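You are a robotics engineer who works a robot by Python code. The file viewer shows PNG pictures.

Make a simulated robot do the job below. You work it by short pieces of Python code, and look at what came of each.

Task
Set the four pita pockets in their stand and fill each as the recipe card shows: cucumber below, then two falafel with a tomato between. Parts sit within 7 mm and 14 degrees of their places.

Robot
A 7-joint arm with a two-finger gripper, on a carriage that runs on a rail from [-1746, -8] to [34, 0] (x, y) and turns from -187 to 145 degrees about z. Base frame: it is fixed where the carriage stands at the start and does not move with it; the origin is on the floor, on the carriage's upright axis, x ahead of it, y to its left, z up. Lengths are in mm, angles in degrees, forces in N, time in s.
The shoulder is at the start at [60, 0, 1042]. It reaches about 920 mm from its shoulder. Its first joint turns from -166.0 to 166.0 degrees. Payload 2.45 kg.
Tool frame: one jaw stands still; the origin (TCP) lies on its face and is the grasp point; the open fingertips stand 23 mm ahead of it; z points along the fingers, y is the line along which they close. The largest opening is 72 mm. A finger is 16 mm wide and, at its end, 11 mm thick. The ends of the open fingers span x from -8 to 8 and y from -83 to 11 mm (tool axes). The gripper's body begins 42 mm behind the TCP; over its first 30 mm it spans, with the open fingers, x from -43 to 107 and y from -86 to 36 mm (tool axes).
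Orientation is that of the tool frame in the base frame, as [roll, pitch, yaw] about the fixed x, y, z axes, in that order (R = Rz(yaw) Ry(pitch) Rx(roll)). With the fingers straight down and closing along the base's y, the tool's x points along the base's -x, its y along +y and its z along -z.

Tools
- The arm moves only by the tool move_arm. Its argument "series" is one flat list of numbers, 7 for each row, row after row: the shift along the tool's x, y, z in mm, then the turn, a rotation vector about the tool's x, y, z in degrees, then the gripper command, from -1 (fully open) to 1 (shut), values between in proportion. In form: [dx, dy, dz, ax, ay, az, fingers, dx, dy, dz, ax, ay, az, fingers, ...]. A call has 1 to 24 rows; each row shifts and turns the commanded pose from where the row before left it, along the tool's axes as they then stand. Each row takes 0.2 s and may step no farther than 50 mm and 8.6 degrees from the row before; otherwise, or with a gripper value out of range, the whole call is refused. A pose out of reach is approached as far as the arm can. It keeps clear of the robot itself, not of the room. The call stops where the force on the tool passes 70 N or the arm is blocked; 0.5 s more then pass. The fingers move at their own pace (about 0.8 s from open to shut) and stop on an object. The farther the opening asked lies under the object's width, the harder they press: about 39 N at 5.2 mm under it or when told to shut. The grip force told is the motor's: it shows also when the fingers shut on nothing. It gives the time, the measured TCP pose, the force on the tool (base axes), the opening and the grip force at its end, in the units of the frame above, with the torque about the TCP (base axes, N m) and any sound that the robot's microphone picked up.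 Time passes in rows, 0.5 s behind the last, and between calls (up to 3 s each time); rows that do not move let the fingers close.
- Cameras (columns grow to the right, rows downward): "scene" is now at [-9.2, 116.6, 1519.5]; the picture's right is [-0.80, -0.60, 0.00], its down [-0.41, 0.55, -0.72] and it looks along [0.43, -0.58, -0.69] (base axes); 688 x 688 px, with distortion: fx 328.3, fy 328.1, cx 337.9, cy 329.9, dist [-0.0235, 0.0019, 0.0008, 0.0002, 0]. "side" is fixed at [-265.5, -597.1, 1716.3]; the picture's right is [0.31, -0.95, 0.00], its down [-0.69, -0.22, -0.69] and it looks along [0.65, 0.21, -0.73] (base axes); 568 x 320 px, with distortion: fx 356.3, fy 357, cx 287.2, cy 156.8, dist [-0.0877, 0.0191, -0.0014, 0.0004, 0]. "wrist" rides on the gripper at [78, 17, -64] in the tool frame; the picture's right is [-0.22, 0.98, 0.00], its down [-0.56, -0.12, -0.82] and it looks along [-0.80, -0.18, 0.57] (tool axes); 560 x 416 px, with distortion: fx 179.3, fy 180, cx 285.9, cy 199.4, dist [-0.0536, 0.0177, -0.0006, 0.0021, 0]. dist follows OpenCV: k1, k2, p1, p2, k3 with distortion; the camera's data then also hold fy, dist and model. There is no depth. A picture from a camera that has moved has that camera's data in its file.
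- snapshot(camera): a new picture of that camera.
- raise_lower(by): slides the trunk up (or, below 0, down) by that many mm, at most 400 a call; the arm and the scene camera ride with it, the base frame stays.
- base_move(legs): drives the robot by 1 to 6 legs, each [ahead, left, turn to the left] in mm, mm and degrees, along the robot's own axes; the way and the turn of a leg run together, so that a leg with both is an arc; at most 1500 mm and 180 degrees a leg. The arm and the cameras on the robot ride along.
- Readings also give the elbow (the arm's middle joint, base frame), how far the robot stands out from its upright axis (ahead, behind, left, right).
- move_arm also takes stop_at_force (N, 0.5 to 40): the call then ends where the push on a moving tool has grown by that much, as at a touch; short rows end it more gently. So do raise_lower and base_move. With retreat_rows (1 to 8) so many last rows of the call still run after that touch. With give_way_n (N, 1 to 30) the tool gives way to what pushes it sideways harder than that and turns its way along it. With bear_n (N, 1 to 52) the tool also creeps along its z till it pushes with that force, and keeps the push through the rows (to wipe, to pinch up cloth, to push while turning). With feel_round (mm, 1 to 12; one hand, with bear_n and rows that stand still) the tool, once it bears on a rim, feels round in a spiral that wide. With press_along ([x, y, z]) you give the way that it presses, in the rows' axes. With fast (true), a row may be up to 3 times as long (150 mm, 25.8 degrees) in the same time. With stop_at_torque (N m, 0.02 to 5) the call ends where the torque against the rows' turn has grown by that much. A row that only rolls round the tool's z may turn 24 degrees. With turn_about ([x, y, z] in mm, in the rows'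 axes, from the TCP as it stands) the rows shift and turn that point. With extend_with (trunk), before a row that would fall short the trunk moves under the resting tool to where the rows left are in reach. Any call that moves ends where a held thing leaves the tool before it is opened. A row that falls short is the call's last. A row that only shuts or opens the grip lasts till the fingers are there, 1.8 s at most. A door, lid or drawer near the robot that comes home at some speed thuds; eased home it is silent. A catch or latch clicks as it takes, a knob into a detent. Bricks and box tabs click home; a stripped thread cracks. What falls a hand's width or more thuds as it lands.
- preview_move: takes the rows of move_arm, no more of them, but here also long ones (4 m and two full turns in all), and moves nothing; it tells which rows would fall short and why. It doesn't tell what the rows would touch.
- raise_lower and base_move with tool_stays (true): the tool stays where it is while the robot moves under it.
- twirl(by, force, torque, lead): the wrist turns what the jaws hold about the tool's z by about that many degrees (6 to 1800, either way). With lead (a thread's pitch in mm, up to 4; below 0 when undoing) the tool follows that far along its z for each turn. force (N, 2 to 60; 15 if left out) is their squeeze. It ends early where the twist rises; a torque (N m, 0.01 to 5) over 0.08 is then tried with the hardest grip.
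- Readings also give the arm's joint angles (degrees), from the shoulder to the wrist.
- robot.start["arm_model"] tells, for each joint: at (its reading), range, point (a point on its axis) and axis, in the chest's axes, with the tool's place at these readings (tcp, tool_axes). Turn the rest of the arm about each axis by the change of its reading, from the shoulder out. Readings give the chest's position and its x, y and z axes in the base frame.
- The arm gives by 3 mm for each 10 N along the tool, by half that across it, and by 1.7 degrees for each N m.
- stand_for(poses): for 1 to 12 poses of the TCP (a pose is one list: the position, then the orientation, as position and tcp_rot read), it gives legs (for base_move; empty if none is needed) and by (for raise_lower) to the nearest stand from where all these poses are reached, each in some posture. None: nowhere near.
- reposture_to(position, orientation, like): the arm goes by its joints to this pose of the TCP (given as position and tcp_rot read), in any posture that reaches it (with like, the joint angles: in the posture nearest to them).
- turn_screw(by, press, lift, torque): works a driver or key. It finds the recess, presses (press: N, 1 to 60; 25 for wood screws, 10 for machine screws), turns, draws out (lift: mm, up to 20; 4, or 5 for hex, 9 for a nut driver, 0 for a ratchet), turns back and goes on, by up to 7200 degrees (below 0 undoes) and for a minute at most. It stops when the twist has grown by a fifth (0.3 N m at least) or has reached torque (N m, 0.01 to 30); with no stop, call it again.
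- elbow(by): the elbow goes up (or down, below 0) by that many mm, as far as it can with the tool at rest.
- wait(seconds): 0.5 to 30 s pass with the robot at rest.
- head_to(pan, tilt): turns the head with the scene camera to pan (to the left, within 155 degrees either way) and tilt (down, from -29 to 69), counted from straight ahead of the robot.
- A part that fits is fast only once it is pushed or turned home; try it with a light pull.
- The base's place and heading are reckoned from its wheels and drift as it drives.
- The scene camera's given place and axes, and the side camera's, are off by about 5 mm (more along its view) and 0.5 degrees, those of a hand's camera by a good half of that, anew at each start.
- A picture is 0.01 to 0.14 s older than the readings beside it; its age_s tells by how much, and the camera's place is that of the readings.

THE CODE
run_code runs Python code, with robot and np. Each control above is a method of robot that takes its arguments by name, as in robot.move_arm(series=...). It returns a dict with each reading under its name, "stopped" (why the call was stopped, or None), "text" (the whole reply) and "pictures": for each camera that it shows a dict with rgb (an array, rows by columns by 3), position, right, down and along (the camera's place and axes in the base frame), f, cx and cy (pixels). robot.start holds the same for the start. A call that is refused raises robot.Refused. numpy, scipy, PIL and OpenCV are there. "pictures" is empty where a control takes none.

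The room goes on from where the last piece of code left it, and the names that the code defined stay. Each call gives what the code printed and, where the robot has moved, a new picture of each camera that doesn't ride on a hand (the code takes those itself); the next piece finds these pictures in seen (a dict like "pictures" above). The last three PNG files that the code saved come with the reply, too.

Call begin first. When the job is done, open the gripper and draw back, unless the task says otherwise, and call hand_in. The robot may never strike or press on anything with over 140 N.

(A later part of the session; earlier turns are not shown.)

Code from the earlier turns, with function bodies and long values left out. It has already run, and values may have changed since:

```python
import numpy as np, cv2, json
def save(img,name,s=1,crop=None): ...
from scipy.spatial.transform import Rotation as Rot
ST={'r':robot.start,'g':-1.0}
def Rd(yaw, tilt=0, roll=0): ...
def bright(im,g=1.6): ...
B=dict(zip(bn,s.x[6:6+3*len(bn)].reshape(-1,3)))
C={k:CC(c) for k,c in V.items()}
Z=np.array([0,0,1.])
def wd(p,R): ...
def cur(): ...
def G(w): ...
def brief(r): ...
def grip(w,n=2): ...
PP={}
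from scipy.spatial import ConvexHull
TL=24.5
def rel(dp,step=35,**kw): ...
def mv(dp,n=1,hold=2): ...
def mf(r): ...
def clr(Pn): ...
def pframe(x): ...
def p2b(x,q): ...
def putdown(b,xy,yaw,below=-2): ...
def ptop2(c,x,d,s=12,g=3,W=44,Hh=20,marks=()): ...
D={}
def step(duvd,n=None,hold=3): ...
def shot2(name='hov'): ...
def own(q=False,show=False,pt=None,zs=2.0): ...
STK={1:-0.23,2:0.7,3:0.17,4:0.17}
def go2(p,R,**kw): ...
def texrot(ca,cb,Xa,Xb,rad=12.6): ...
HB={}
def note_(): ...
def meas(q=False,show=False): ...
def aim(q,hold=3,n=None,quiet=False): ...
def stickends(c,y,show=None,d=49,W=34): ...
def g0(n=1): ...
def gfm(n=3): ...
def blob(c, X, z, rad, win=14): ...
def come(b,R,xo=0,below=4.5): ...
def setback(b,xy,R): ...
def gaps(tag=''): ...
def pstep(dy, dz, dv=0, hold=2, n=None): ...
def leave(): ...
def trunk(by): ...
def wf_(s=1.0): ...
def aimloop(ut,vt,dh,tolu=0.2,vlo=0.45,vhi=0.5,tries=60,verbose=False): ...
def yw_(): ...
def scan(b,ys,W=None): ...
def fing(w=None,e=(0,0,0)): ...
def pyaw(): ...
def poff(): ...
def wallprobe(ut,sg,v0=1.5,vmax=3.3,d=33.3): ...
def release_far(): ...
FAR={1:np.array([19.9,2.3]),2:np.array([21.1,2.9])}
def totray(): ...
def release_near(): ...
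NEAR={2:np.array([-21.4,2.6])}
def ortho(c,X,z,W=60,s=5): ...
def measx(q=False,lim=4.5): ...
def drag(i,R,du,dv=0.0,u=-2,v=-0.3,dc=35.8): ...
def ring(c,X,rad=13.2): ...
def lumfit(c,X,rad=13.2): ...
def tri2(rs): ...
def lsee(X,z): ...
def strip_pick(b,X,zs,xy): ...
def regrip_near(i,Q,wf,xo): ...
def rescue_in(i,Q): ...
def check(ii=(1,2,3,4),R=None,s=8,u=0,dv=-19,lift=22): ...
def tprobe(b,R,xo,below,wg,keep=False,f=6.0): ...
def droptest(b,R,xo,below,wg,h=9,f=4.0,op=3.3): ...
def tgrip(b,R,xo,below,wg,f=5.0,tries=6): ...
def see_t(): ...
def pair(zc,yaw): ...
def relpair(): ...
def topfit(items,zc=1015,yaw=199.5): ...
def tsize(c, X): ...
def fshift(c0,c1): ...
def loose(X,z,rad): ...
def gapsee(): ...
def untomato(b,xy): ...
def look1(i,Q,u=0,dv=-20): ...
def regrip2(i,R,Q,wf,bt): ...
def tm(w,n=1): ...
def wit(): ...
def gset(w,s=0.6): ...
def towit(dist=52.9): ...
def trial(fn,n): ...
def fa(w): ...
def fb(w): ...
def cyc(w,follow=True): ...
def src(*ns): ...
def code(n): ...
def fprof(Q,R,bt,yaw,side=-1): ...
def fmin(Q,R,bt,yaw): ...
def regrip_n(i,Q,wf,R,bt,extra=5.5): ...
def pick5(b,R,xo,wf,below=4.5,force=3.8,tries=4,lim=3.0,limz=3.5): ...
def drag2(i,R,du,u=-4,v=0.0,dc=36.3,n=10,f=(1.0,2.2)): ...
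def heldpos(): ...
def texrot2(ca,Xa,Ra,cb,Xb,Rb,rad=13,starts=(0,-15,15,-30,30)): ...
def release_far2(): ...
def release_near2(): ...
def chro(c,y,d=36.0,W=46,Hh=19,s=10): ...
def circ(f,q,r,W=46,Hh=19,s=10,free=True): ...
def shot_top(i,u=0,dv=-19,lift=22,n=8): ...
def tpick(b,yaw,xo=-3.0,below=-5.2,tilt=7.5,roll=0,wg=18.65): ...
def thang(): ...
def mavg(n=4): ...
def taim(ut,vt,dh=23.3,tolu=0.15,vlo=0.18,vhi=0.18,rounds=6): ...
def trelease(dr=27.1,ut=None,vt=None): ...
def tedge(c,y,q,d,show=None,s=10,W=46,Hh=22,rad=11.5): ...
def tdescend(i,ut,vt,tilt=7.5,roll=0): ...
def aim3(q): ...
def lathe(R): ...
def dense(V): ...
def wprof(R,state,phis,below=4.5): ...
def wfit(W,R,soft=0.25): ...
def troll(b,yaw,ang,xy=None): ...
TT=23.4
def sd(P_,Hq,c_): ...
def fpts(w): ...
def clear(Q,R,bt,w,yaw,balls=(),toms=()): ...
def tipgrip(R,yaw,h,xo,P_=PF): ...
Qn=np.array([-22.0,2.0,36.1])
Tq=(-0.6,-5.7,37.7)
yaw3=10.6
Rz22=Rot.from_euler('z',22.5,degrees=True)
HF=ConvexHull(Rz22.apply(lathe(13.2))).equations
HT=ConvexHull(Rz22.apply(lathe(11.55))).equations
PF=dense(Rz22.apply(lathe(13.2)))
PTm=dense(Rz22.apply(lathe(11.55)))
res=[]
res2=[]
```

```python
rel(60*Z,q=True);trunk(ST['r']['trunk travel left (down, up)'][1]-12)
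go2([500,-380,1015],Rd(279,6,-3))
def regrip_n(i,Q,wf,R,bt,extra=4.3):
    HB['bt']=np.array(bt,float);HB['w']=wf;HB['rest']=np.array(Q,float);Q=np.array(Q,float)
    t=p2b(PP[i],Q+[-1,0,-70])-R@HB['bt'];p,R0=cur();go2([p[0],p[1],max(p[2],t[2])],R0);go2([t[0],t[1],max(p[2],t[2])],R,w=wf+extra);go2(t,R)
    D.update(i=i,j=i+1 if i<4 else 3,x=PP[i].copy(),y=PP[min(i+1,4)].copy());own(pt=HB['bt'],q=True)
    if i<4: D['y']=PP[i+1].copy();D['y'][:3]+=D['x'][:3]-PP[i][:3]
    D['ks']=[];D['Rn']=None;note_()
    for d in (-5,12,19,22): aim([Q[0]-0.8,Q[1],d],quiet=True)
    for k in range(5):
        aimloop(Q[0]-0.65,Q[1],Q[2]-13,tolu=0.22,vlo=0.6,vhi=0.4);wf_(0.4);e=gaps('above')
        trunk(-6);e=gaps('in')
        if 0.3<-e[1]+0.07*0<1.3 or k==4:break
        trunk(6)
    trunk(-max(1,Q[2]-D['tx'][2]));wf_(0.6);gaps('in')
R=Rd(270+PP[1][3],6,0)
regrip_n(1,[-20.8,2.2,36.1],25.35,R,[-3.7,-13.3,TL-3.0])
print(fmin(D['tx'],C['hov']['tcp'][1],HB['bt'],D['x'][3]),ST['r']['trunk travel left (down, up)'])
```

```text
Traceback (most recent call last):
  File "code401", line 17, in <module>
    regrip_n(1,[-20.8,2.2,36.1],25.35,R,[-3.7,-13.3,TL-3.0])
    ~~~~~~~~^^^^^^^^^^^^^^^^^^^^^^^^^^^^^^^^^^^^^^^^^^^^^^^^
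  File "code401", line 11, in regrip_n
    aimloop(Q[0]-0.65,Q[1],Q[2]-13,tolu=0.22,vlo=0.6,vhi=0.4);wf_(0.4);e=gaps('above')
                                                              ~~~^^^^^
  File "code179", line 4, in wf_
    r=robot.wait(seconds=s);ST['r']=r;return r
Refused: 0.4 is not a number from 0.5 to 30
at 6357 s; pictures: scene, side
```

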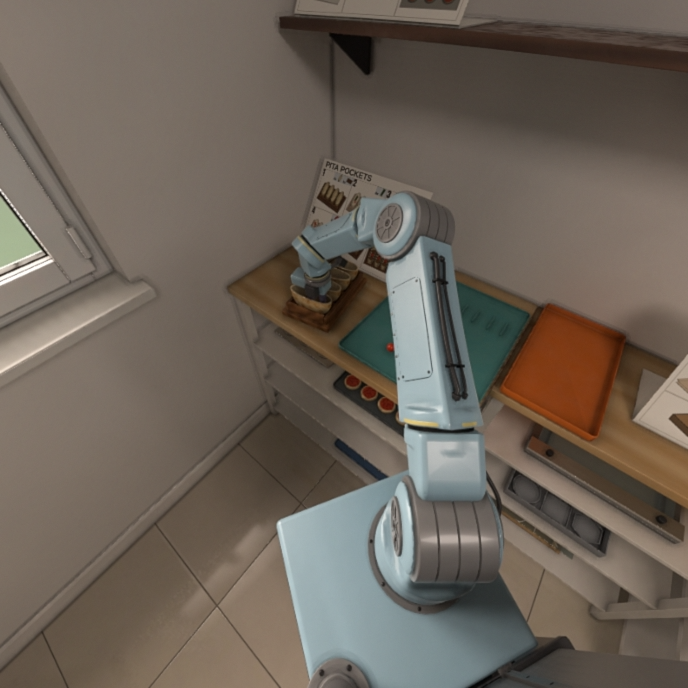

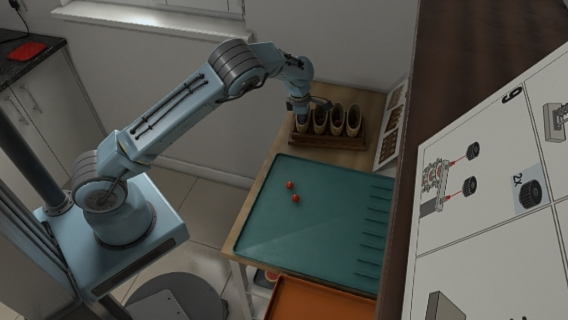

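```python
def regrip_down(Q):
    for k in range(5):
        aimloop(Q[0]-0.65,Q[1],Q[2]-13,tolu=0.22,vlo=0.6,vhi=0.4);wf_(0.5);e=gaps('above')
        trunk(-5);e=gaps('in')
        if 0.35<-e[1]<1.2 or k==4:break
        trunk(5)
    trunk(-max(1,Q[2]-D['tx'][2]));wf_(0.6);gaps('in')
def regrip_n(i,Q,wf,R,bt,extra=4.3):
    HB['bt']=np.array(bt,float);HB['w']=wf;HB['rest']=np.array(Q,float);Q=np.array(Q,float)
    t=p2b(PP[i],Q+[-1,0,-70])-R@HB['bt'];p,R0=cur();go2([p[0],p[1],max(p[2],t[2])],R0);go2([t[0],t[1],max(p[2],t[2])],R,w=wf+extra);go2(t,R)
    D.update(i=i,j=i+1 if i<4 else 3,x=PP[i].copy(),y=PP[min(i+1,4)].copy());own(pt=HB['bt'],q=True)
    if i<4: D['y']=PP[i+1].copy();D['y'][:3]+=D['x'][:3]-PP[i][:3]
    D['ks']=[];D['Rn']=None;note_()
    for d in (-5,12,19,22): aim([Q[0]-0.8,Q[1],d],quiet=True)
    regrip_down(Q)
regrip_down(np.array([-20.8,2.2,36.1]))
print(fmin(D['tx'],C['hov']['tcp'][1],HB['bt'],D['x'][3]),ST['r']['trunk travel left (down, up)'])
```

```text
above gap fixed 0.81 moving 3.49  x -1.76 z 12.76 F [0.14, -0.07, 0.0] pita [-0.12  1.32] yaw -1.98 roll [-0.3  0. ]
  in gap fixed 0.82 moving 3.48  x -1.33 z 8.78 F [0, 0, 0] pita [-0.14  1.35] yaw -2.06 roll [-0.3 -0. ]
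  in gap fixed 0.74 moving 3.56  x -0.34 z -0.66 F [0.17, 0.12, -0.28] pita [-0.16  1.36] yaw -2.05 roll [-0.4  0. ]
[3.2 4.7 0.3 4.7] [-564.0, 26.0]
at 6360 s; pictures: scene, side
```

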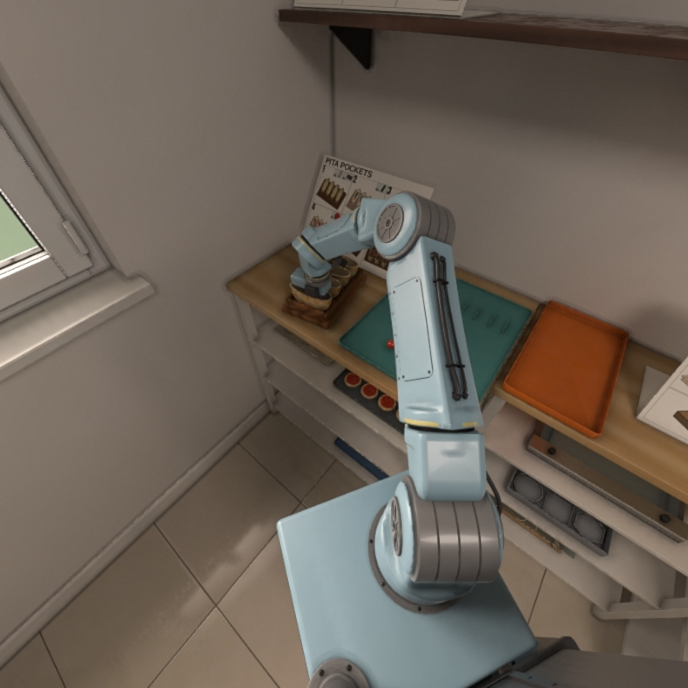

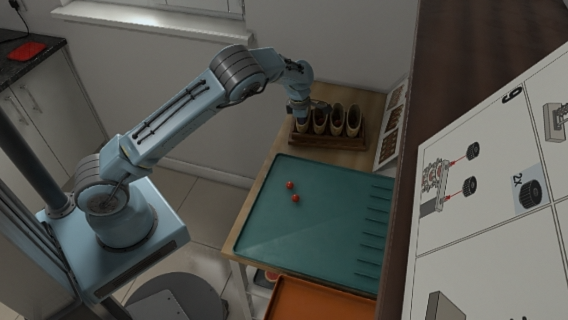

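```python
def regrip_close(b,w):
    for k in range(5):
        e=gaps('snug')
        if -e[1]<0.3:break
        step([0.35,0,0.0],n=1)
    ST['g']=G(w-0.6);g0(4);gf=gfm(4);e=gaps('held gf %.1f'%gf);assert gf>1.8
    HB['bt']=HB['bt']+[e[0],0,e[2]];HB['b']=b;HB['w']=w-0.6+gf/7.5
    trunk(4);meas();trunk(min(11,ST['r']['trunk travel left (down, up)'][1]-0.5));meas();step([1,0,-22],n=4,hold=1);meas();leave();brief(ST['r'])
regrip_close('f8',25.35)
R=Rd(270+PP[1][3],7.5,0);go2(cur()[0],R)
c=shot_top(1,lift=26);print(stickends(c,c['y'])[0],circ(chro(c,c['y'])[0],FAR[1],13.2)[0]);save(ptop2(c,c['y'],36.2,marks=[(*FAR[1],13.2)]),'a.png')
```

```text
snug gap fixed 0.73 moving 3.57  x -0.35 z -0.67 F [0.17, 0.12, -0.28] pita [-0.14  1.36] yaw -2.06 roll [-0.4  0.1]
  snug gap fixed 0.72 moving 3.58  x -0.35 z -0.65 F [-0.2, 0.15, 0.15] pita [-0.13  1.34] yaw -2.03 roll [-0.4  0.1]
  snug gap fixed 0.71 moving 3.59  x -0.38 z -0.66 F [-0.24, 0.27, 0.33] pita [-0.16  1.36] yaw -2.06 roll [-0.5  0.1]
  snug gap fixed -0.09 moving 4.39  x 0.07 z -0.56 F [-0.28, -0.04, 0.15] pita [-0.2   1.44] yaw -2.08 roll [-0.4 -0. ]
  held gf 4.3 gap fixed -0.08 moving -0.52  x 0.07 z -0.63 F [0.19, 0.09, 0.05] pita [-0.22  1.45] yaw -2.19 roll [-0.4 -0. ]
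  ball [-20.68   2.29  32.52] F [0, 0, 0] pita [-0.14  1.43] yaw -2.12 roll [-0.4 -0. ]
  ball [-20.79   2.71  21.45] F [0, 0, 0] pita [-0.14  1.3 ] yaw -2.00 roll [-0.6  0.1]
  ball [-19.89   2.08  -1.79] F [0, 0, 0] pita [-0.09  1.36] yaw -1.99 roll [-0.3  0.1]
t 6370.1 pos [596.2, -368.9, 1000.8] F [0.5, 0.3, 0.3] w 25.6 gf 4.6 J [21, 51, 35, 80, -57, 66, -123] 
fit 0.14 56 [   1.6  -18.6 -120.3]
[-22.4   20.5   -0.95] [21.77  1.21 13.12]
at 6373 s; pictures: scene, side, a.png
```

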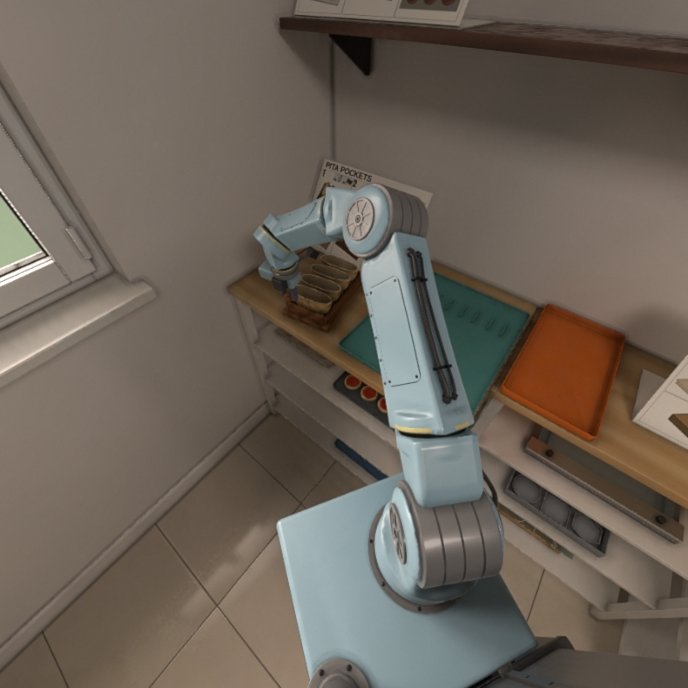

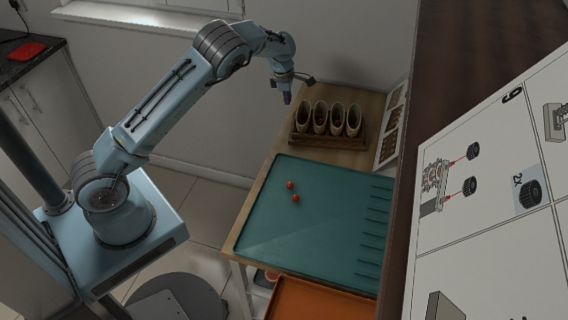

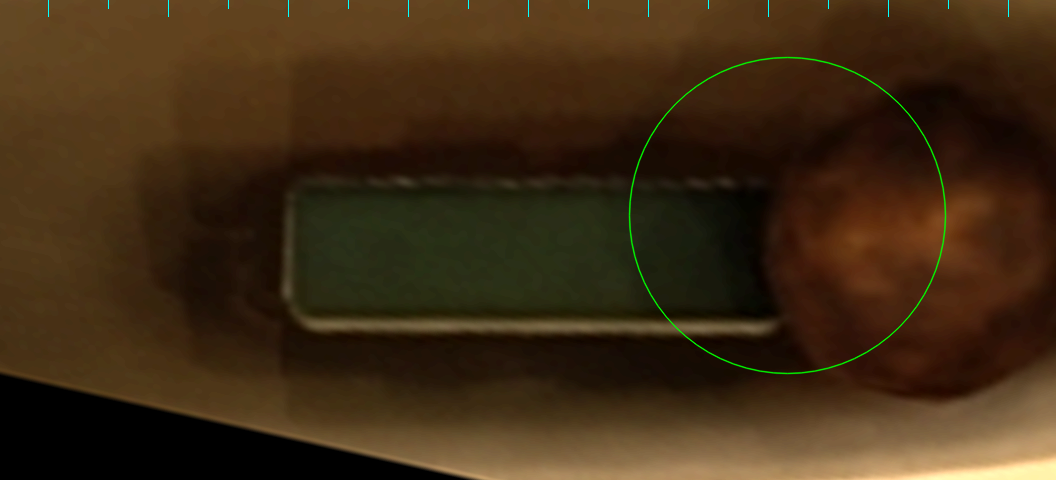

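```python
STK[1]=0.75;del FAR[1];del NEAR[1]
totray();trunk(ST['r']['trunk travel left (down, up)'][1]-14)
ca,cb=setback('f8',(300,-510),Rd(280,6,0))
rel(50*Z,q=True);go2([480,-400,1015],Rd(280,0,15))
rescue_in(1,[33.0,0.1,42.6])
```

```text
set down [ -1.6 -12.3  18.9] [ 299.8 -511.4  876.3] (array([0.1, 0. , 0.2]), 0.85)
  aim [30.37  0.09 36.11] ball [30.02  0.33 35.43] F [0.07, 0.63, -0.03] pita [-0.14  1.47] yaw -2.28 roll [-0.2  0. ]
  aim [31.5   0.09 38.89] ball [31.32  1.06 39.38] F [-0.13, 0.03, 0.29] pita [-0.17  1.5 ] yaw -2.38 roll [-0.3 -0. ]
  aim [32.25  0.09 40.75] ball [32.1   1.64 40.35] F [0.34, 0.37, -0.13] pita [-0.04  1.38] yaw -2.20 roll [-0.2  0. ]
  aim [32.62  0.1  41.67] ball [32.94  0.62 41.77] F [0.02, -0.08, 0.19] pita [0.   2.42] yaw -2.50 roll [-0.4  0. ]
  aim [33.   0.1 42.6] ball [33.03  0.55 42.77] F [-0.1, 0.12, 0.62] pita [0.12 3.  ] yaw -3.33 roll [-0.4  0.1]
at 6407 s; pictures: scene, side
```

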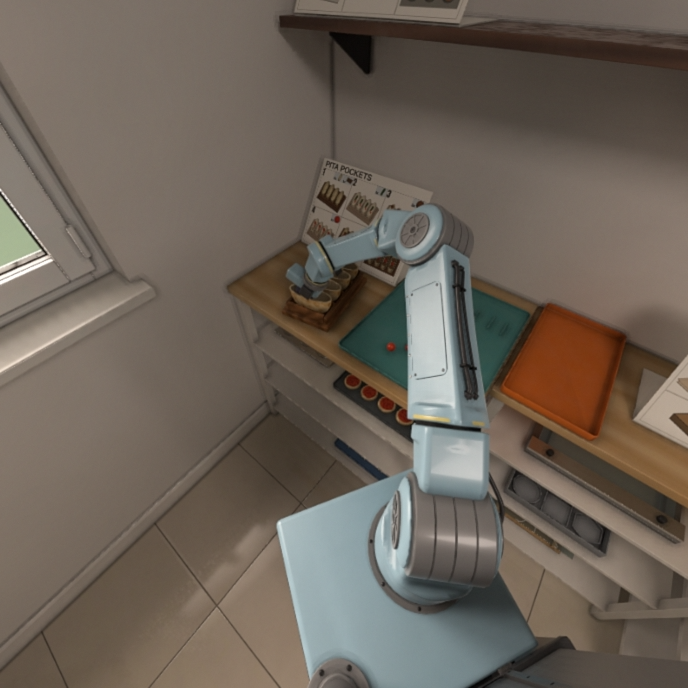

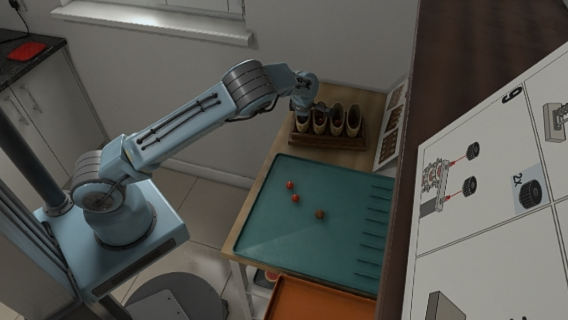

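```python
aim([33.2,0.0,43.1])
grip(21.5,4);meas();assert ST['r']['width']>22.5
pstep(0,-4);meas();print(ST['r']['width'],ST['r']['grasp_force'])
pstep(0,-20,hold=1);meas();pstep(0,-22,hold=1);meas();leave();brief(ST['r']);assert ST['r']['width']>22.5
putdown('f4',(410,-490),280,below=-5)
come('f4',Rd(280))
W4_=scan('f4',[280,262,244,226,208,298,316]);print(wfit(W4_,13.2),B['f4'])
```

```text
aim [33.2  0.  43.1] ball [32.54  0.13 44.55] F [-0.26, -0.42, 0.94] pita [-0.07  1.96] yaw -3.30 roll [0.3 0.1]
t 6408.9 pos [640.8, -361.8, 922.7] F [0.2, -0.4, -0.2] w 24.9 gf 23.2 J [27, 61, 41, 83, -46, 37, -118] 
  ball [32.55 -0.19 44.53] F [0.18, -0.2, 0.37] pita [-0.05  1.01] yaw -0.94 roll [-0.  -0.1]
  ball [31.37 -0.22 40.78] F [0.0, 0.29, 0.38] pita [0.17 0.73] yaw -1.11 roll [-0.1 -0.1]
24.9 23.5
  ball [23.6   0.96 21.38] F [0, 0, 0] pita [0.27 0.67] yaw -1.18 roll [-0.3 -0.1]
  ball [14.91  0.6   0.22] F [0, 0, 0] pita [0.2  0.75] yaw -1.21 roll [-0.2 -0.1]
t 6414.4 pos [610.4, -367.9, 999.3] F [0.2, -0.1, -0.1] w 24.9 gf 24.0 J [33, 52, 45, 87, -44, 42, -122] 
   err [ 0.11  1.68 -1.24] [ 0.12 -0.11  0.09]
t 6421.4 pos [397.4, -491.3, 903.4] F [-0.3, -0.3, 0.7] w 24.9 gf 23.5 J [46, 55, 33, 93, -55, 51, -137] STOP stopped in row 11: the force on the tool changed by as much as was asked; the commanded pose now lies on the row's line, as far along as the tool got
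   err [-0.34  0.86  2.9 ] [-0.13  0.18 -0.1 ]
t 6422.5 pos [396.9, -491.4, 902.5] F [0.5, -0.3, -0.4] w 32.7 gf 0.0 J [46, 55, 34, 93, -54, 51, -137] 
f4 [ 416.77 -483.73  875.4 ] 13.073139096869976 72
  yaw 280 width 24.97 before [ -0.6 -13.5  19.8] after [ -1.  -13.2  19.8]
  yaw 262 width 24.97 before [  0.7 -13.9  19.8] after [  0.6 -13.2  19.8]
  yaw 244 width 25.39 before [ -0.5 -13.8  20. ] after [ -0.4 -13.5  20. ]
  yaw 226 width 25.34 before [  0.3 -13.7  20.1] after [ -0.5 -13.7  20.1]
  yaw 208 width 24.61 before [ -0.7 -13.9  19.6] after [ -0.7 -13.8  19.6]
  yaw 298 width 25.03 before [ -0.6 -13.9  19.8] after [ -1.3 -13.3  19.8]
  yaw 316 width 25.50 before [ -0.7 -13.7  20.2] after [ -0.6 -13.5  20.2]
[(0, 123, np.float64(0.67)), (32.1, 162, np.float64(0.27)), (61.9, 16, np.float64(0.17)), (90, 174, np.float64(0.45))] [ 411.82 -485.23  876.3 ]
at 6478 s; pictures: scene, side
```

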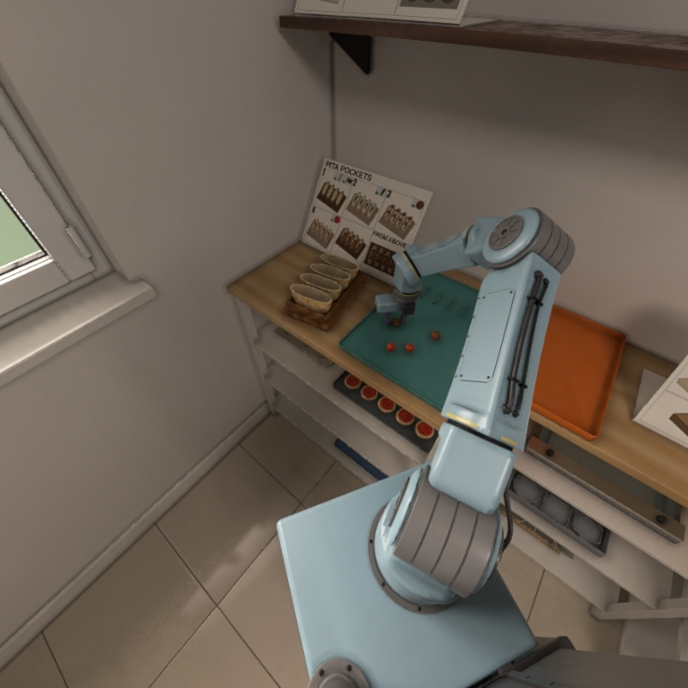

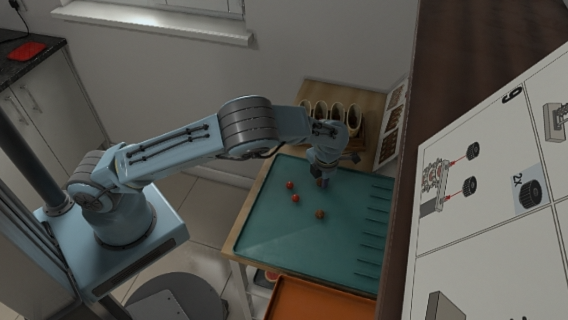

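```python
rel(45*Z,q=True)
Rw=Rd(280,6,0);X=B['f8'].copy();bw=np.array([-3.7,-(28.6+18+13),TL-3.0])
go2(X-Rw@bw+[0,0,45],Rw,w=28.6);c=loose(X,876.3,13.2);X=c['Y'];go2(X-Rw@bw+[0,0,20],Rw,step=8);c=loose(X,876.3,13.2);X=c['Y'];go2(X-Rw@bw,Rw,step=5)
c0=loose(X,876.3,13.2);X0=c0['Y'];print(c0['q'].round(2))
for k in range(16):
    mv(Rw@[0,-0.6,0],1,hold=3);c=loose(X,876.3,13.2);X=c['Y'];p_=np.array(ST['r']['position'])
    print(c['q'].round(2),'back of finger',round(-c['q'][1]-13.0-28.6,2),texrot(c0,c,X0,X,13)[0],p_)
    if -c['q'][1]-13.0-28.6<10.2:break
save(cv2.resize(bright(c['rgb'],1.5)[95:215,160:330],None,fx=6,fy=6,interpolation=cv2.INTER_CUBIC),'a.png')
```

```text
[ -5.59 -59.55  21.42]
[ -4.84 -58.4   21.44] back of finger 16.8 [ 0.   0.2 -0.3] [ 241.8 -522.1  897.7]
[ -4.93 -58.55  21.43] back of finger 16.95 [ 0.7 -0.   0.1] [ 241.8 -522.1  897.7]
[ -4.45 -57.51  21.54] back of finger 15.91 [-0.2  0.  -0.8] [ 241.3 -522.8  897.3]
[ -4.99 -56.26  21.53] back of finger 14.66 [ 0.4 -0.3 -2.4] [ 244.8 -521.6  898.3]
[ -4.99 -56.29  21.53] back of finger 14.69 [ 0.5  0.  -2.5] [ 244.7 -521.6  898.3]
[ -5.71 -55.74  21.38] back of finger 14.14 [ 0.6  0.2 -4.3] [ 245.  -523.7  895.9]
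[ -5.03 -54.78  21.42] back of finger 13.18 [ 1.9  0.3 -3.7] [ 245.2 -522.   896.6]
[ -5.43 -53.2   21.42] back of finger 11.6 [-0.1 -0.3 -2.2] [ 246.3 -522.2  896.4]
[ -5.38 -53.23  21.42] back of finger 11.63 [-0.5 -0.4 -1.7] [ 246.2 -522.2  896.4]
[ -5.48 -53.17  21.41] back of finger 11.57 [-0.5 -0.7 -2.5] [ 246.2 -522.1  896.4]
[ -4.87 -52.51  21.46] back of finger 10.91 [-1.3 -0.3 -1.3] [ 247.1 -520.5  896.1]
[ -4.96 -52.75  21.45] back of finger 11.15 [-0.4 -0.5 -0.4] [ 247.1 -520.5  896.1]
[ -4.91 -52.51  21.46] back of finger 10.91 [-1.1 -0.2 -1. ] [ 247.1 -520.5  896.1]
[ -5.29 -52.85  21.49] back of finger 11.25 [  6.    4.3 -16.5] [ 249.1 -521.8  898.6]
[ -5.45 -52.51  21.43] back of finger 10.91 [-0.5  0.3 -2.6] [ 250.4 -522.5  896.9]
[ -5.5  -52.65  21.43] back of finger 11.05 [-0.  -0.3 -1.9] [ 250.4 -522.5  896.9]
at 6497 s; pictures: scene, side, a.png
```

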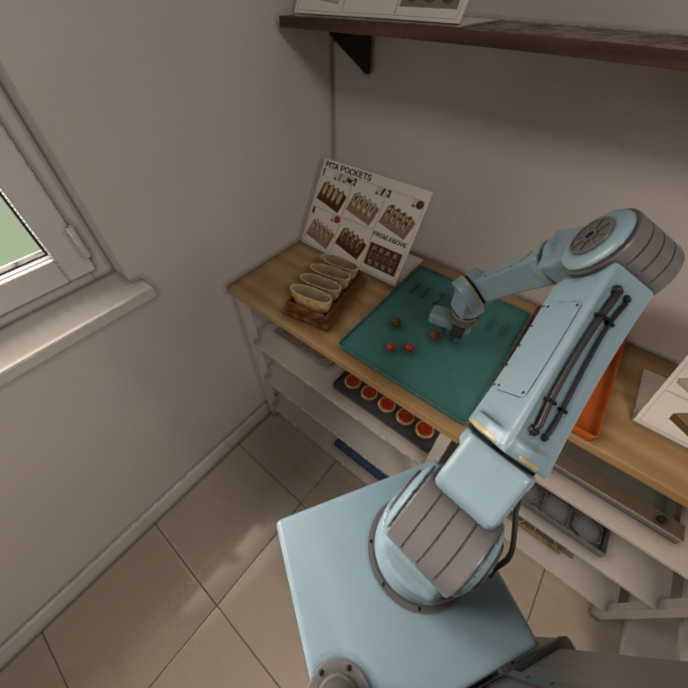

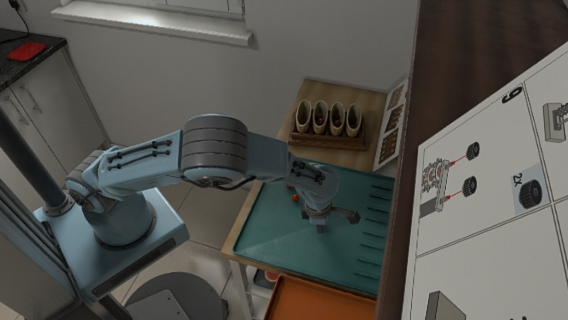

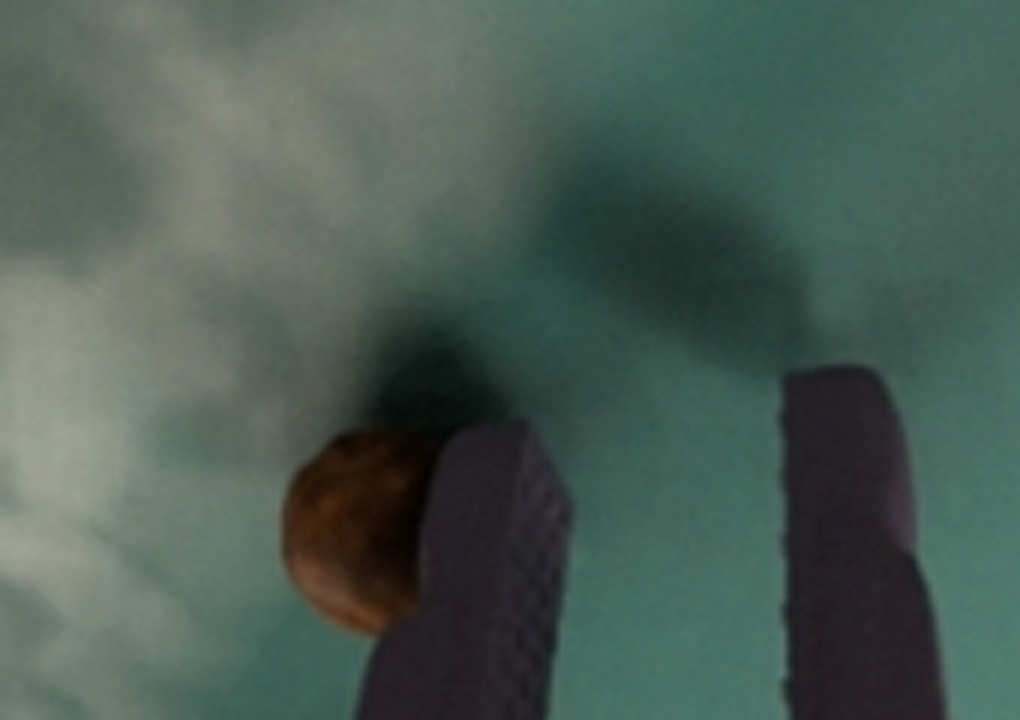

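```python
def back(): 
    global X
    c=loose(X,876.3,13.2);X=c['Y'];return c['q'].copy()
def setgap(g):
    for k in range(14):
        q=back();e=(-q[1]-13.0-28.6-11.0)-g
        if abs(e)<0.4:return q
        mv(Rw@[0,-0.8*e,0],1,hold=3)
    return q
q0=setgap(1.6);print(q0.round(2));out=[]
for k in range(30):
    for w_ in (24.7,28.6):
        t0=ST['r']['time'];ST['g']=G(w_);g0(4);dt=ST['r']['time']-t0
    q=back();out.append((round(dt,1),round(float(q[1]-q0[1]),1)))
    if abs(q[1]-q0[1])>0.6:
        print('moved at',k,out[-1],q.round(1))
        if abs(q[1]-q0[1])>8:break
        q0=setgap(1.6)
print(out)
```

```text
[ -4.96 -53.84  21.4 ]
moved at 0 (1.0, -0.9) [ -5.4 -54.7  21.2]
[(1.0, -0.9), (1.0, -0.1), (1.0, -0.1), (1.0, -0.1), (1.0, -0.0), (1.0, 0.0), (1.0, 0.0), (1.0, -0.1), (1.0, -0.2), (1.0, -0.2), (1.0, -0.2), (1.0, -0.0), (1.0, -0.2), (1.0, -0.0), (1.0, -0.0), (1.0, 0.1), (1.0, -0.2), (1.0, 0.1), (1.0, 0.0), (1.0, -0.0), (1.0, 0.0), (1.0, -0.2), (1.0, -0.0), (1.0, 0.0), (1.0, -0.2), (1.0, -0.1), (1.0, -0.2), (1.0, 0.0), (1.0, -0.1), (1.0, 0.0)]
at 6560 s; pictures: scene, side
```

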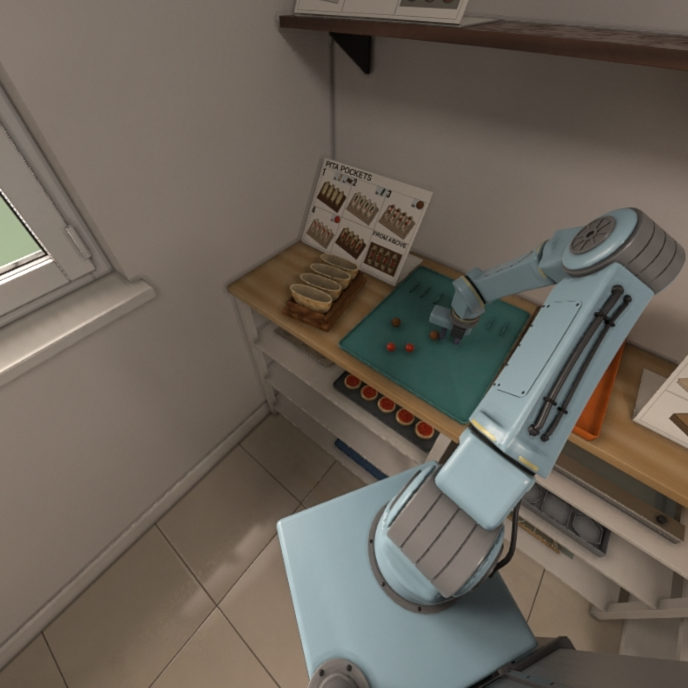

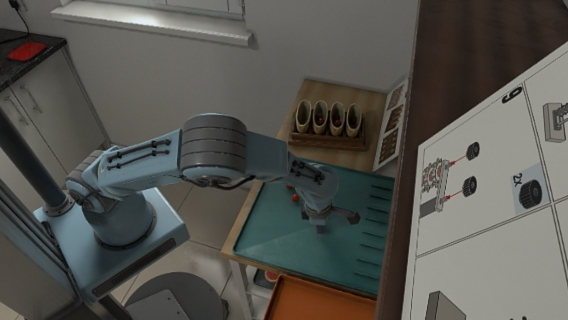

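```python
B['f8']=X.copy()
rel(45*Z,q=True);come('f4',Rd(280))
im=pick5('f4',Rw,xo=-3.7,wf=25.0,below=3.0,lim=4.0,limz=6)
rel(10*Z,step=4,q=True);rel(30*Z,q=True)
bw=HB['bt']+[0,-42.4,0];go2(X-Rw@bw+[0,0,40],Rw);c=loose(X,876.3,13.2);X=c['Y'];go2(X-Rw@bw+[0,0,12],Rw,step=6)
def wq():
    global X
    c=loose(X,876.3,13.2);X=c['Y'];return c
for k in range(8):
    c=wq();e=c['q']-bw
    if abs(e[1])<0.4:break
    mv(Rw@[0.7*(e[0]+e[2]*0.105),0.8*e[1],0],1,hold=3)
trunk(-(e[2]-1.5))
for k in range(6):
    wf_(0.8)
    if mf(ST['r'])[2]>0.5:break
    trunk(-1.0)
ca=wq();print('landed',mf(ST['r']),(ca['q']-bw).round(2))
def rep(tag):
    c=wq();print(tag,(c['q']-bw).round(2),'base',(c['Y']-ca['Y']).round(2),texrot(ca,c,ca['Y'],c['Y'],13)[0])
for cyc_ in range(4):
    ST['g']=G(HB['w']+3.3);g0(4);rep('open');mv(Rw@[0,0.8,0],2,hold=2);rep('away');trunk(4);trunk(10);rep('lifted')
    ST['g']=G(HB['w']+7.5);g0(3);ST['g']=G(HB['w']+4.3);g0(3);trunk(-5);trunk(-9);rep('down');mv(Rw@[0,-0.7,0],2,hold=2)
    ST['g']=G(HB['w']-0.6);g0(4);gf=gfm(4);rep('closed %.1f'%gf);trunk(4);trunk(-4);wf_(0.5)
```

```text
gf 4.3 width 25.06 before [ -3.74 -13.73  21.39] [-0.6  0.2 -0.5] held [ -6.05 -13.06  21.16] [-9.3  0.  -1.2] total [-10.    0.1  -1.5] 0.87
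   let go [ -4.7  -12.99  21.29] (array([-7.9, -0.1, -1.2]), 0.9)
gf 4.7 width 25.18 before [ -3.15 -13.24  21.61] [-1.2  0.5  0.7] held [ -4.05 -12.97  21.51] [-3.1 -0.4 -0.5] total [-4.4  0.1  0.2] 0.88
bt [ -4.05 -13.24  21.51]
landed [0.83, 0.14, 1.51] [ 0.62  1.27 -1.3 ]
open [ 0.59  1.   -1.31] base [0.26 0.08 0.  ] [ 2.7  1.7 -6.7]
away [-0.23 -1.42 -1.38] base [1.7  1.24 0.  ] [ 1.3  0.2 -2.1]
lifted [-1.61 -1.31 12.57] base [1.67 1.04 0.  ] [ 0.9  0.4 -1.9]
down [ 0.27 -1.24 -1.31] base [1.65 0.58 0.  ] [ 1.9  0.4 -2.2]
closed 5.1 [ 1.24  0.44 -1.27] base [ 0.81 -0.45  0.  ] [ 0.7 -0.1  1.3]
open [ 1.53  0.61 -1.24] base [ 0.69 -0.76  0.  ] [ 1.5  1.1 -3.4]
away [ 1.54  0.71 -1.24] base [-0.19 -0.94  0.  ] [ 1.4  1.1 -3.3]
lifted [-0.49 -0.27 12.67] base [ 0.73 -0.28  0.  ] [ 0.7  0.8 -2.1]
down [ 2.06  0.85 -1.14] base [-0.24 -1.42  0.  ] [ 2.8  1.7 -6.7]
closed 8.1 [ 1.09  1.35 -1.22] base [-0.17 -0.57  0.  ] [0.3 0.3 0.1]
open [ 1.09  1.18 -1.22] base [-0.   -0.54  0.  ] [ 2.8  1.9 -6.2]
away [ 2.    0.74 -1.17] base [-0.24 -1.42  0.  ] [ 1.6  0.4 -2.3]
lifted [ 0.59  1.06 12.76] base [-0.49 -1.63  0.  ] [ 0.5  1.1 -1.8]
down [ 2.54  1.08 -1.04] base [-0.46 -1.92  0.  ] [ 1.7  1.4 -5.4]
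closed 8.3 [ 2.8   1.7  -1.07] base [-0.36 -2.13  0.  ] [-0.1 -0.3  2.2]
Traceback (most recent call last):
  File "code408", line 20, in rep
    c=wq();print(tag,(c['q']-bw).round(2),'base',(c['Y']-ca['Y']).round(2),texrot(ca,c,ca['Y'],c['Y'],13)[0])
  File "code408", line 8, in wq
    c=loose(X,876.3,13.2);X=c['Y'];return c
  File "code289", line 3, in loose
    c=shot2('pb');o,d,r,r0,n,e=ballfit(c,X,rad);Y=o+d*(z-o[2])/d[2];p,R1=c['tcp'];c['Y']=Y;c['q']=R1.T@(Y-p);return c
                               ~~~~~~~^^^^^^^^^
  File "code162", line 5, in ballfit
    assert m.sum()>8,'no outline'
           ^^^^^^^^^
AssertionError: no outline
at 6624 s; pictures: scene, side
```

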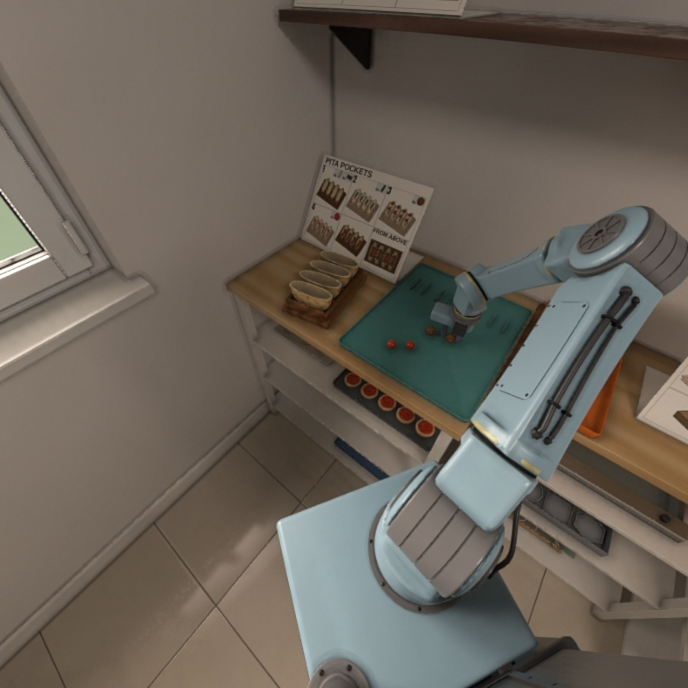

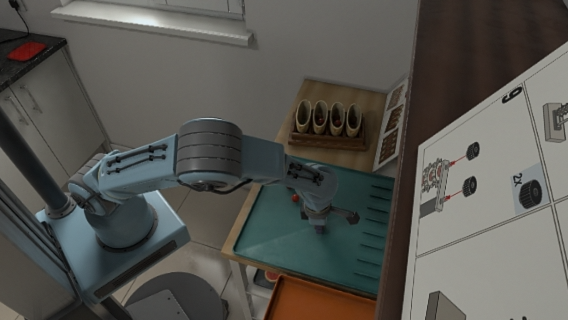

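```python
print(ST['r']['width'],(1-ST['g'])*36)
c=shot2();Y=blob(c,X+[15,3,0],876.3,13.2,win=25);c=loose(Y,876.3,13.2);B['f8']=c['Y'];print('witness now',c['Y'].round(1),c['q'].round(1))
w0=HB['w'];T_=[]
for dl in (1.5,2.4,2.8,3.1,3.4,3.8,4.4):
    row=[]
    for k in range(5):
        gset(w0+6.0);dc_=gset(w0-0.6);ws=[g0()['width'] for j in range(2)];gf=gfm(3);wa=w0-0.6+gf/7.5
        do=gset(wa+dl);row.append((round(dc_,1),round(float(wa),2),round(float(np.mean(ws)),1),round(do,1)))
    print(dl,row)
```

```text
28.6 28.481333333333332
witness now [ 311.9 -511.1  876.3] [ -0.6 -66.5  20.6]
1.5 [(1.2, 25.67, 25.7, 0.9), (0.6, 25.41, 25.3, 0.8), (0.8, 25.95, 25.5, 0.8), (0.8, 25.92, 25.4, 0.9), (0.6, 25.39, 25.4, 0.8)]
2.4 [(1.2, 25.67, 25.3, 0.9), (1.2, 25.7, 25.8, 0.9), (0.8, 25.91, 25.3, 0.8), (1.3, 25.67, 25.6, 0.8), (0.8, 25.94, 25.7, 0.6)]
2.8 [(0.8, 25.67, 25.5, 0.8), (0.6, 25.31, 25.6, 0.9), (0.6, 25.31, 25.6, 0.9), (0.6, 25.64, 25.3, 0.7), (0.5, 25.37, 25.5, 0.8)]
3.1 [(0.8, 25.95, 25.6, 0.7), (1.3, 25.72, 25.4, 1.0), (1.2, 25.68, 25.7, 0.8), (1.2, 25.68, 25.6, 0.6), (1.1, 25.67, 25.5, 0.8)]
3.4 [(0.6, 25.37, 25.7, 0.7), (1.2, 25.66, 25.6, 0.9), (1.2, 25.68, 25.6, 0.6), (0.6, 25.35, 25.7, 0.6), (0.6, 25.34, 25.7, 0.6)]
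3.8 [(0.6, 25.67, 25.5, 0.7), (0.8, 25.92, 25.7, 0.6), (0.6, 25.38, 25.5, 0.6), (0.6, 25.4, 25.5, 0.7), (0.8, 25.9, 25.6, 0.6)]
4.4 [(0.8, 25.92, 25.6, 0.6), (1.3, 25.65, 25.8, 0.8), (1.3, 25.66, 25.8, 0.8), (0.8, 25.91, 25.7, 0.6), (1.3, 25.63, 25.6, 0.6)]
at 6813 s; pictures: scene, side
```

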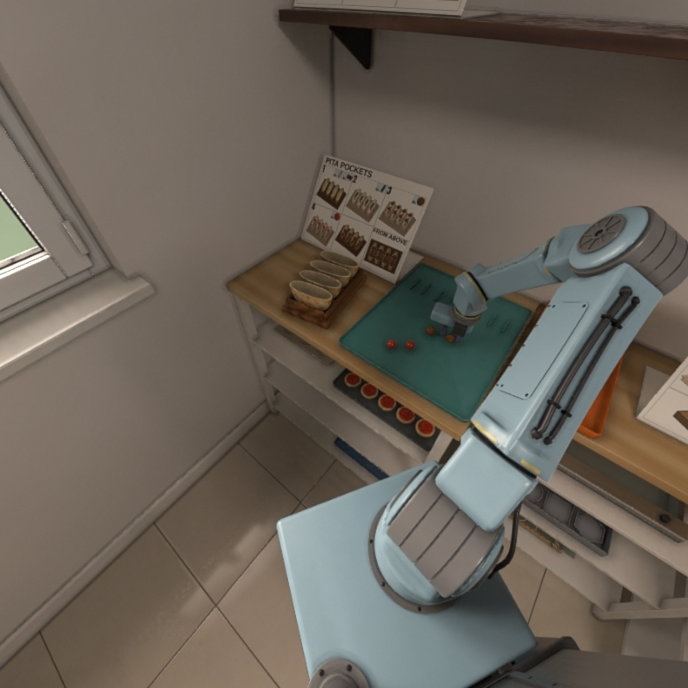

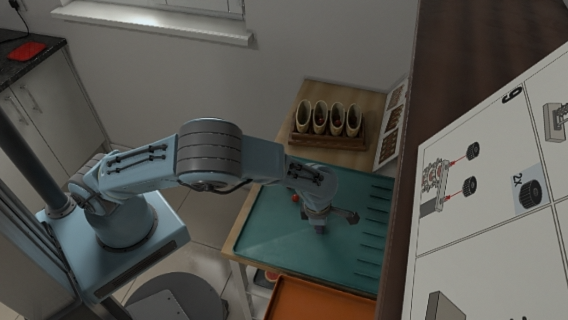

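```python
import time
import linecache
ns=sorted(int(k[4:]) for k in linecache.cache if k.startswith('code') and k[4:].isdigit())
T0=time.time();t0s=ST['r']['time']
print(HB['w'],HB['bt'],(1-ST['g'])*36)
w0=HB['w'];gset(w0+7.5);gset(w0-0.6);gf=gfm(4);ws=[g0()['width'] for j in range(8)];print(gf,np.round(ws,2),np.mean(ws),np.std(ws))
trunk(5);X=B['f8'].copy();bw=HB['bt']+[0,-43.0,0]
for k in range(8):
    c=wq();e=c['q']-bw;print(e.round(2))
    if abs(e[1])<0.4 and abs(e[0])<1.2:break
    mv(Rw@[0.7*(e[0]+e[2]*0.105),0.8*e[1],0],int(np.ceil(abs(e[1])/3)),hold=3)
trunk(-(e[2]-1.5))
for k in range(6):
    wf_(0.8)
    if mf(ST['r'])[2]>0.5:break
    trunk(-1.0)
ca=wq();print('landed',mf(ST['r']),(ca['q']-bw).round(2))
save(cv2.resize(bright(ca['rgb'],1.5)[95:215,160:330],None,fx=6,fy=6,interpolation=cv2.INTER_CUBIC),'a.png')
print(time.time()-T0,ST['r']['time']-t0s)
```

```text
25.18133333333333 [ -4.05 -13.24  21.51] 30.025777777777776
8.049999999999999 [25.6 25.6 25.6 25.6 25.6 25.6 25.6 25.6] 25.6 0.0
[  2.05 -10.45   3.84]
[ 0.04 -2.69  3.87]
[0.09 0.73 3.83]
[0.11 0.66 3.86]
[ 0.5  -0.71  3.94]
[ 0.36 -0.78  4.  ]
[-0.62 -0.36  4.02]
landed [-0.03, -0.16, 1.35] [ 0.49 -0.07 -1.41]
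38.06000113487244 18.5
at 6831 s; pictures: scene, side, a.png
```

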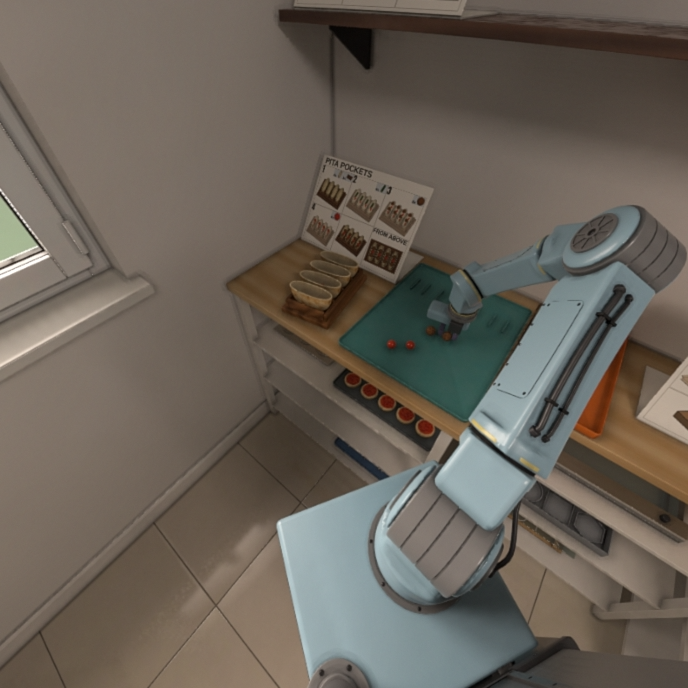

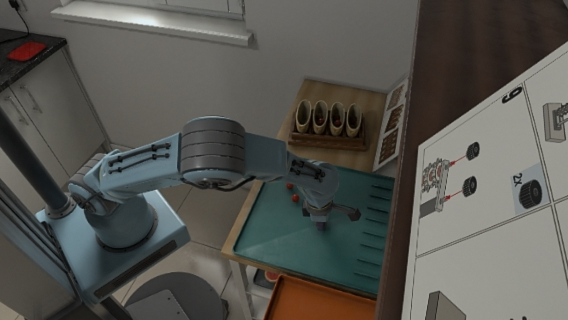

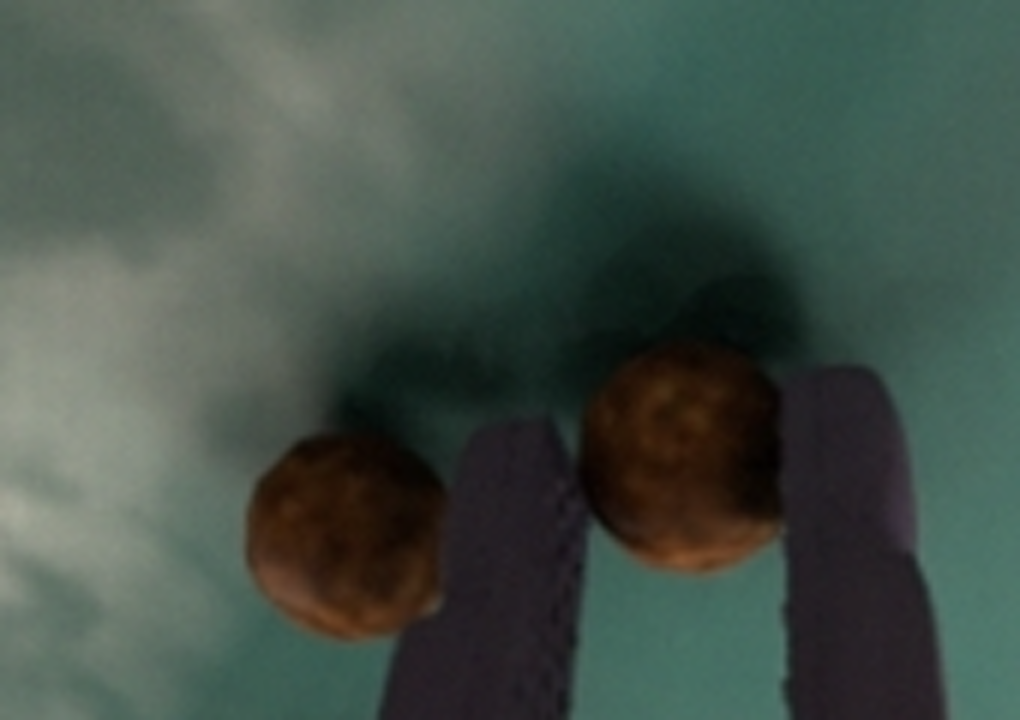

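```python
T0=time.time();q0=ca['q'].copy()
gset(25.6+4.2);gset(25.6-0.5);out=[]
for k in range(16):
    wm=ST['r']['width'];gf=ST['r']['grasp_force']
    do=gset(wm+3.6,0.5);wo=ST['r']['width']
    if do>0.75: e1=wq()['q'][1]-q0[1]
    else: e1=np.nan
    dc_=gset(wm-0.5 if gf<5 else wm-0.4,0.5);e2=wq()['q'][1]-q0[1]
    print(k,'w',wm,'gf',gf,'open dt %.2f'%do,wo,'wit %.1f'%e1,'close dt %.2f'%dc_,'wit %.1f'%e2)
    if abs(e2)>2.5:break
print(time.time()-T0)
```

```text
Traceback (most recent call last):
  File "code414", line 8, in <module>
    dc_=gset(wm-0.5 if gf<5 else wm-0.4,0.5);e2=wq()['q'][1]-q0[1]
                                                ~~^^
  File "code408", line 8, in wq
    c=loose(X,876.3,13.2);X=c['Y'];return c
  File "code289", line 3, in loose
    c=shot2('pb');o,d,r,r0,n,e=ballfit(c,X,rad);Y=o+d*(z-o[2])/d[2];p,R1=c['tcp'];c['Y']=Y;c['q']=R1.T@(Y-p);return c
                               ~~~~~~~^^^^^^^^^
  File "code162", line 5, in ballfit
    assert m.sum()>8,'no outline'
           ^^^^^^^^^
AssertionError: no outline
at 6836 s; pictures: scene, side
```

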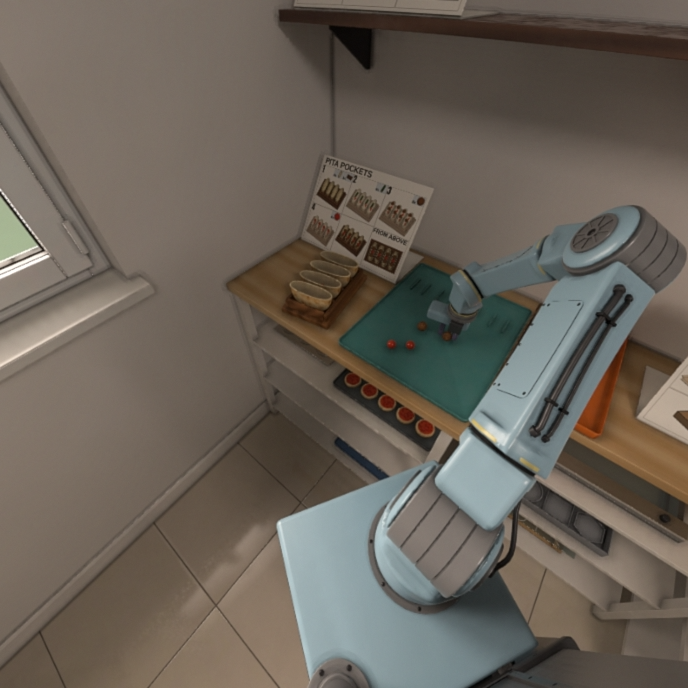

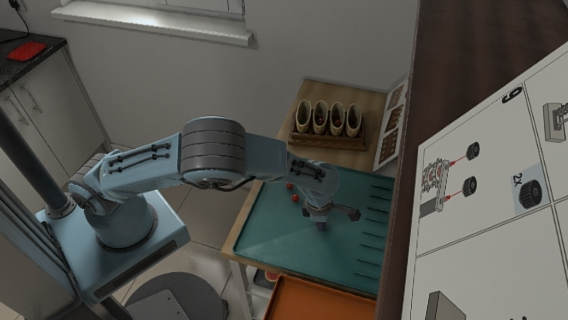

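```python
print(wm,gf,do,wo,dc_,ST['r']['width'],ST['r']['grasp_force'],ST['r']['time'])
print(ST['r']['text'])
c=shot2();save(cv2.resize(bright(c['rgb'],1.5)[75:235,120:340],None,fx=4,fy=4,interpolation=cv2.INTER_CUBIC),'a.png')
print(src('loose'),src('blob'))
```

```text
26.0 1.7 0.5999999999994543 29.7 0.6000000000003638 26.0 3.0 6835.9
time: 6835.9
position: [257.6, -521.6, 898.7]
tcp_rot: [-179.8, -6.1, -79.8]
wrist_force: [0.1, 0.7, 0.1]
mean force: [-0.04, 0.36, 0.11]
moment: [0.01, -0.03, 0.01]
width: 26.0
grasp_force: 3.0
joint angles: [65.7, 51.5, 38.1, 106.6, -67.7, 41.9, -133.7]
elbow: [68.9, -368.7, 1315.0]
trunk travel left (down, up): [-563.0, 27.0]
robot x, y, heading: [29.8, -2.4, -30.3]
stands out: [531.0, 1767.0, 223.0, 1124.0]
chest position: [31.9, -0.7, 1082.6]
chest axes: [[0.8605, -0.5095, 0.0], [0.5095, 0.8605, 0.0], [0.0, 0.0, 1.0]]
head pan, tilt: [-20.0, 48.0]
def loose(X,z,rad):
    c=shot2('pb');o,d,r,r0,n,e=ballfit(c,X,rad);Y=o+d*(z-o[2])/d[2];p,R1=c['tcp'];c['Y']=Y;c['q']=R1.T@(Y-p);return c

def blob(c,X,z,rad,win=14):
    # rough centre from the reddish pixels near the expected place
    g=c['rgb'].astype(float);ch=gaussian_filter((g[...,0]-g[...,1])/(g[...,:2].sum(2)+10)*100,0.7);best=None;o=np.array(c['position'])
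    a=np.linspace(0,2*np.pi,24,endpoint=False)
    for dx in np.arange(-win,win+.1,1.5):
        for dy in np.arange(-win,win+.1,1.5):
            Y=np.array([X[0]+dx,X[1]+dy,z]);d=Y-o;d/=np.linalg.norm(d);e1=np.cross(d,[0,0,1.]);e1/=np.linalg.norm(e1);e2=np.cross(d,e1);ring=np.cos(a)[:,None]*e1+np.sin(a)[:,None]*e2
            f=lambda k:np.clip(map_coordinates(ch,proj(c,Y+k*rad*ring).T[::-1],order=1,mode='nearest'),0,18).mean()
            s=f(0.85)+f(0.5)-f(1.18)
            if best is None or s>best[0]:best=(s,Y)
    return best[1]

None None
at 6836 s; pictures: a.png
```

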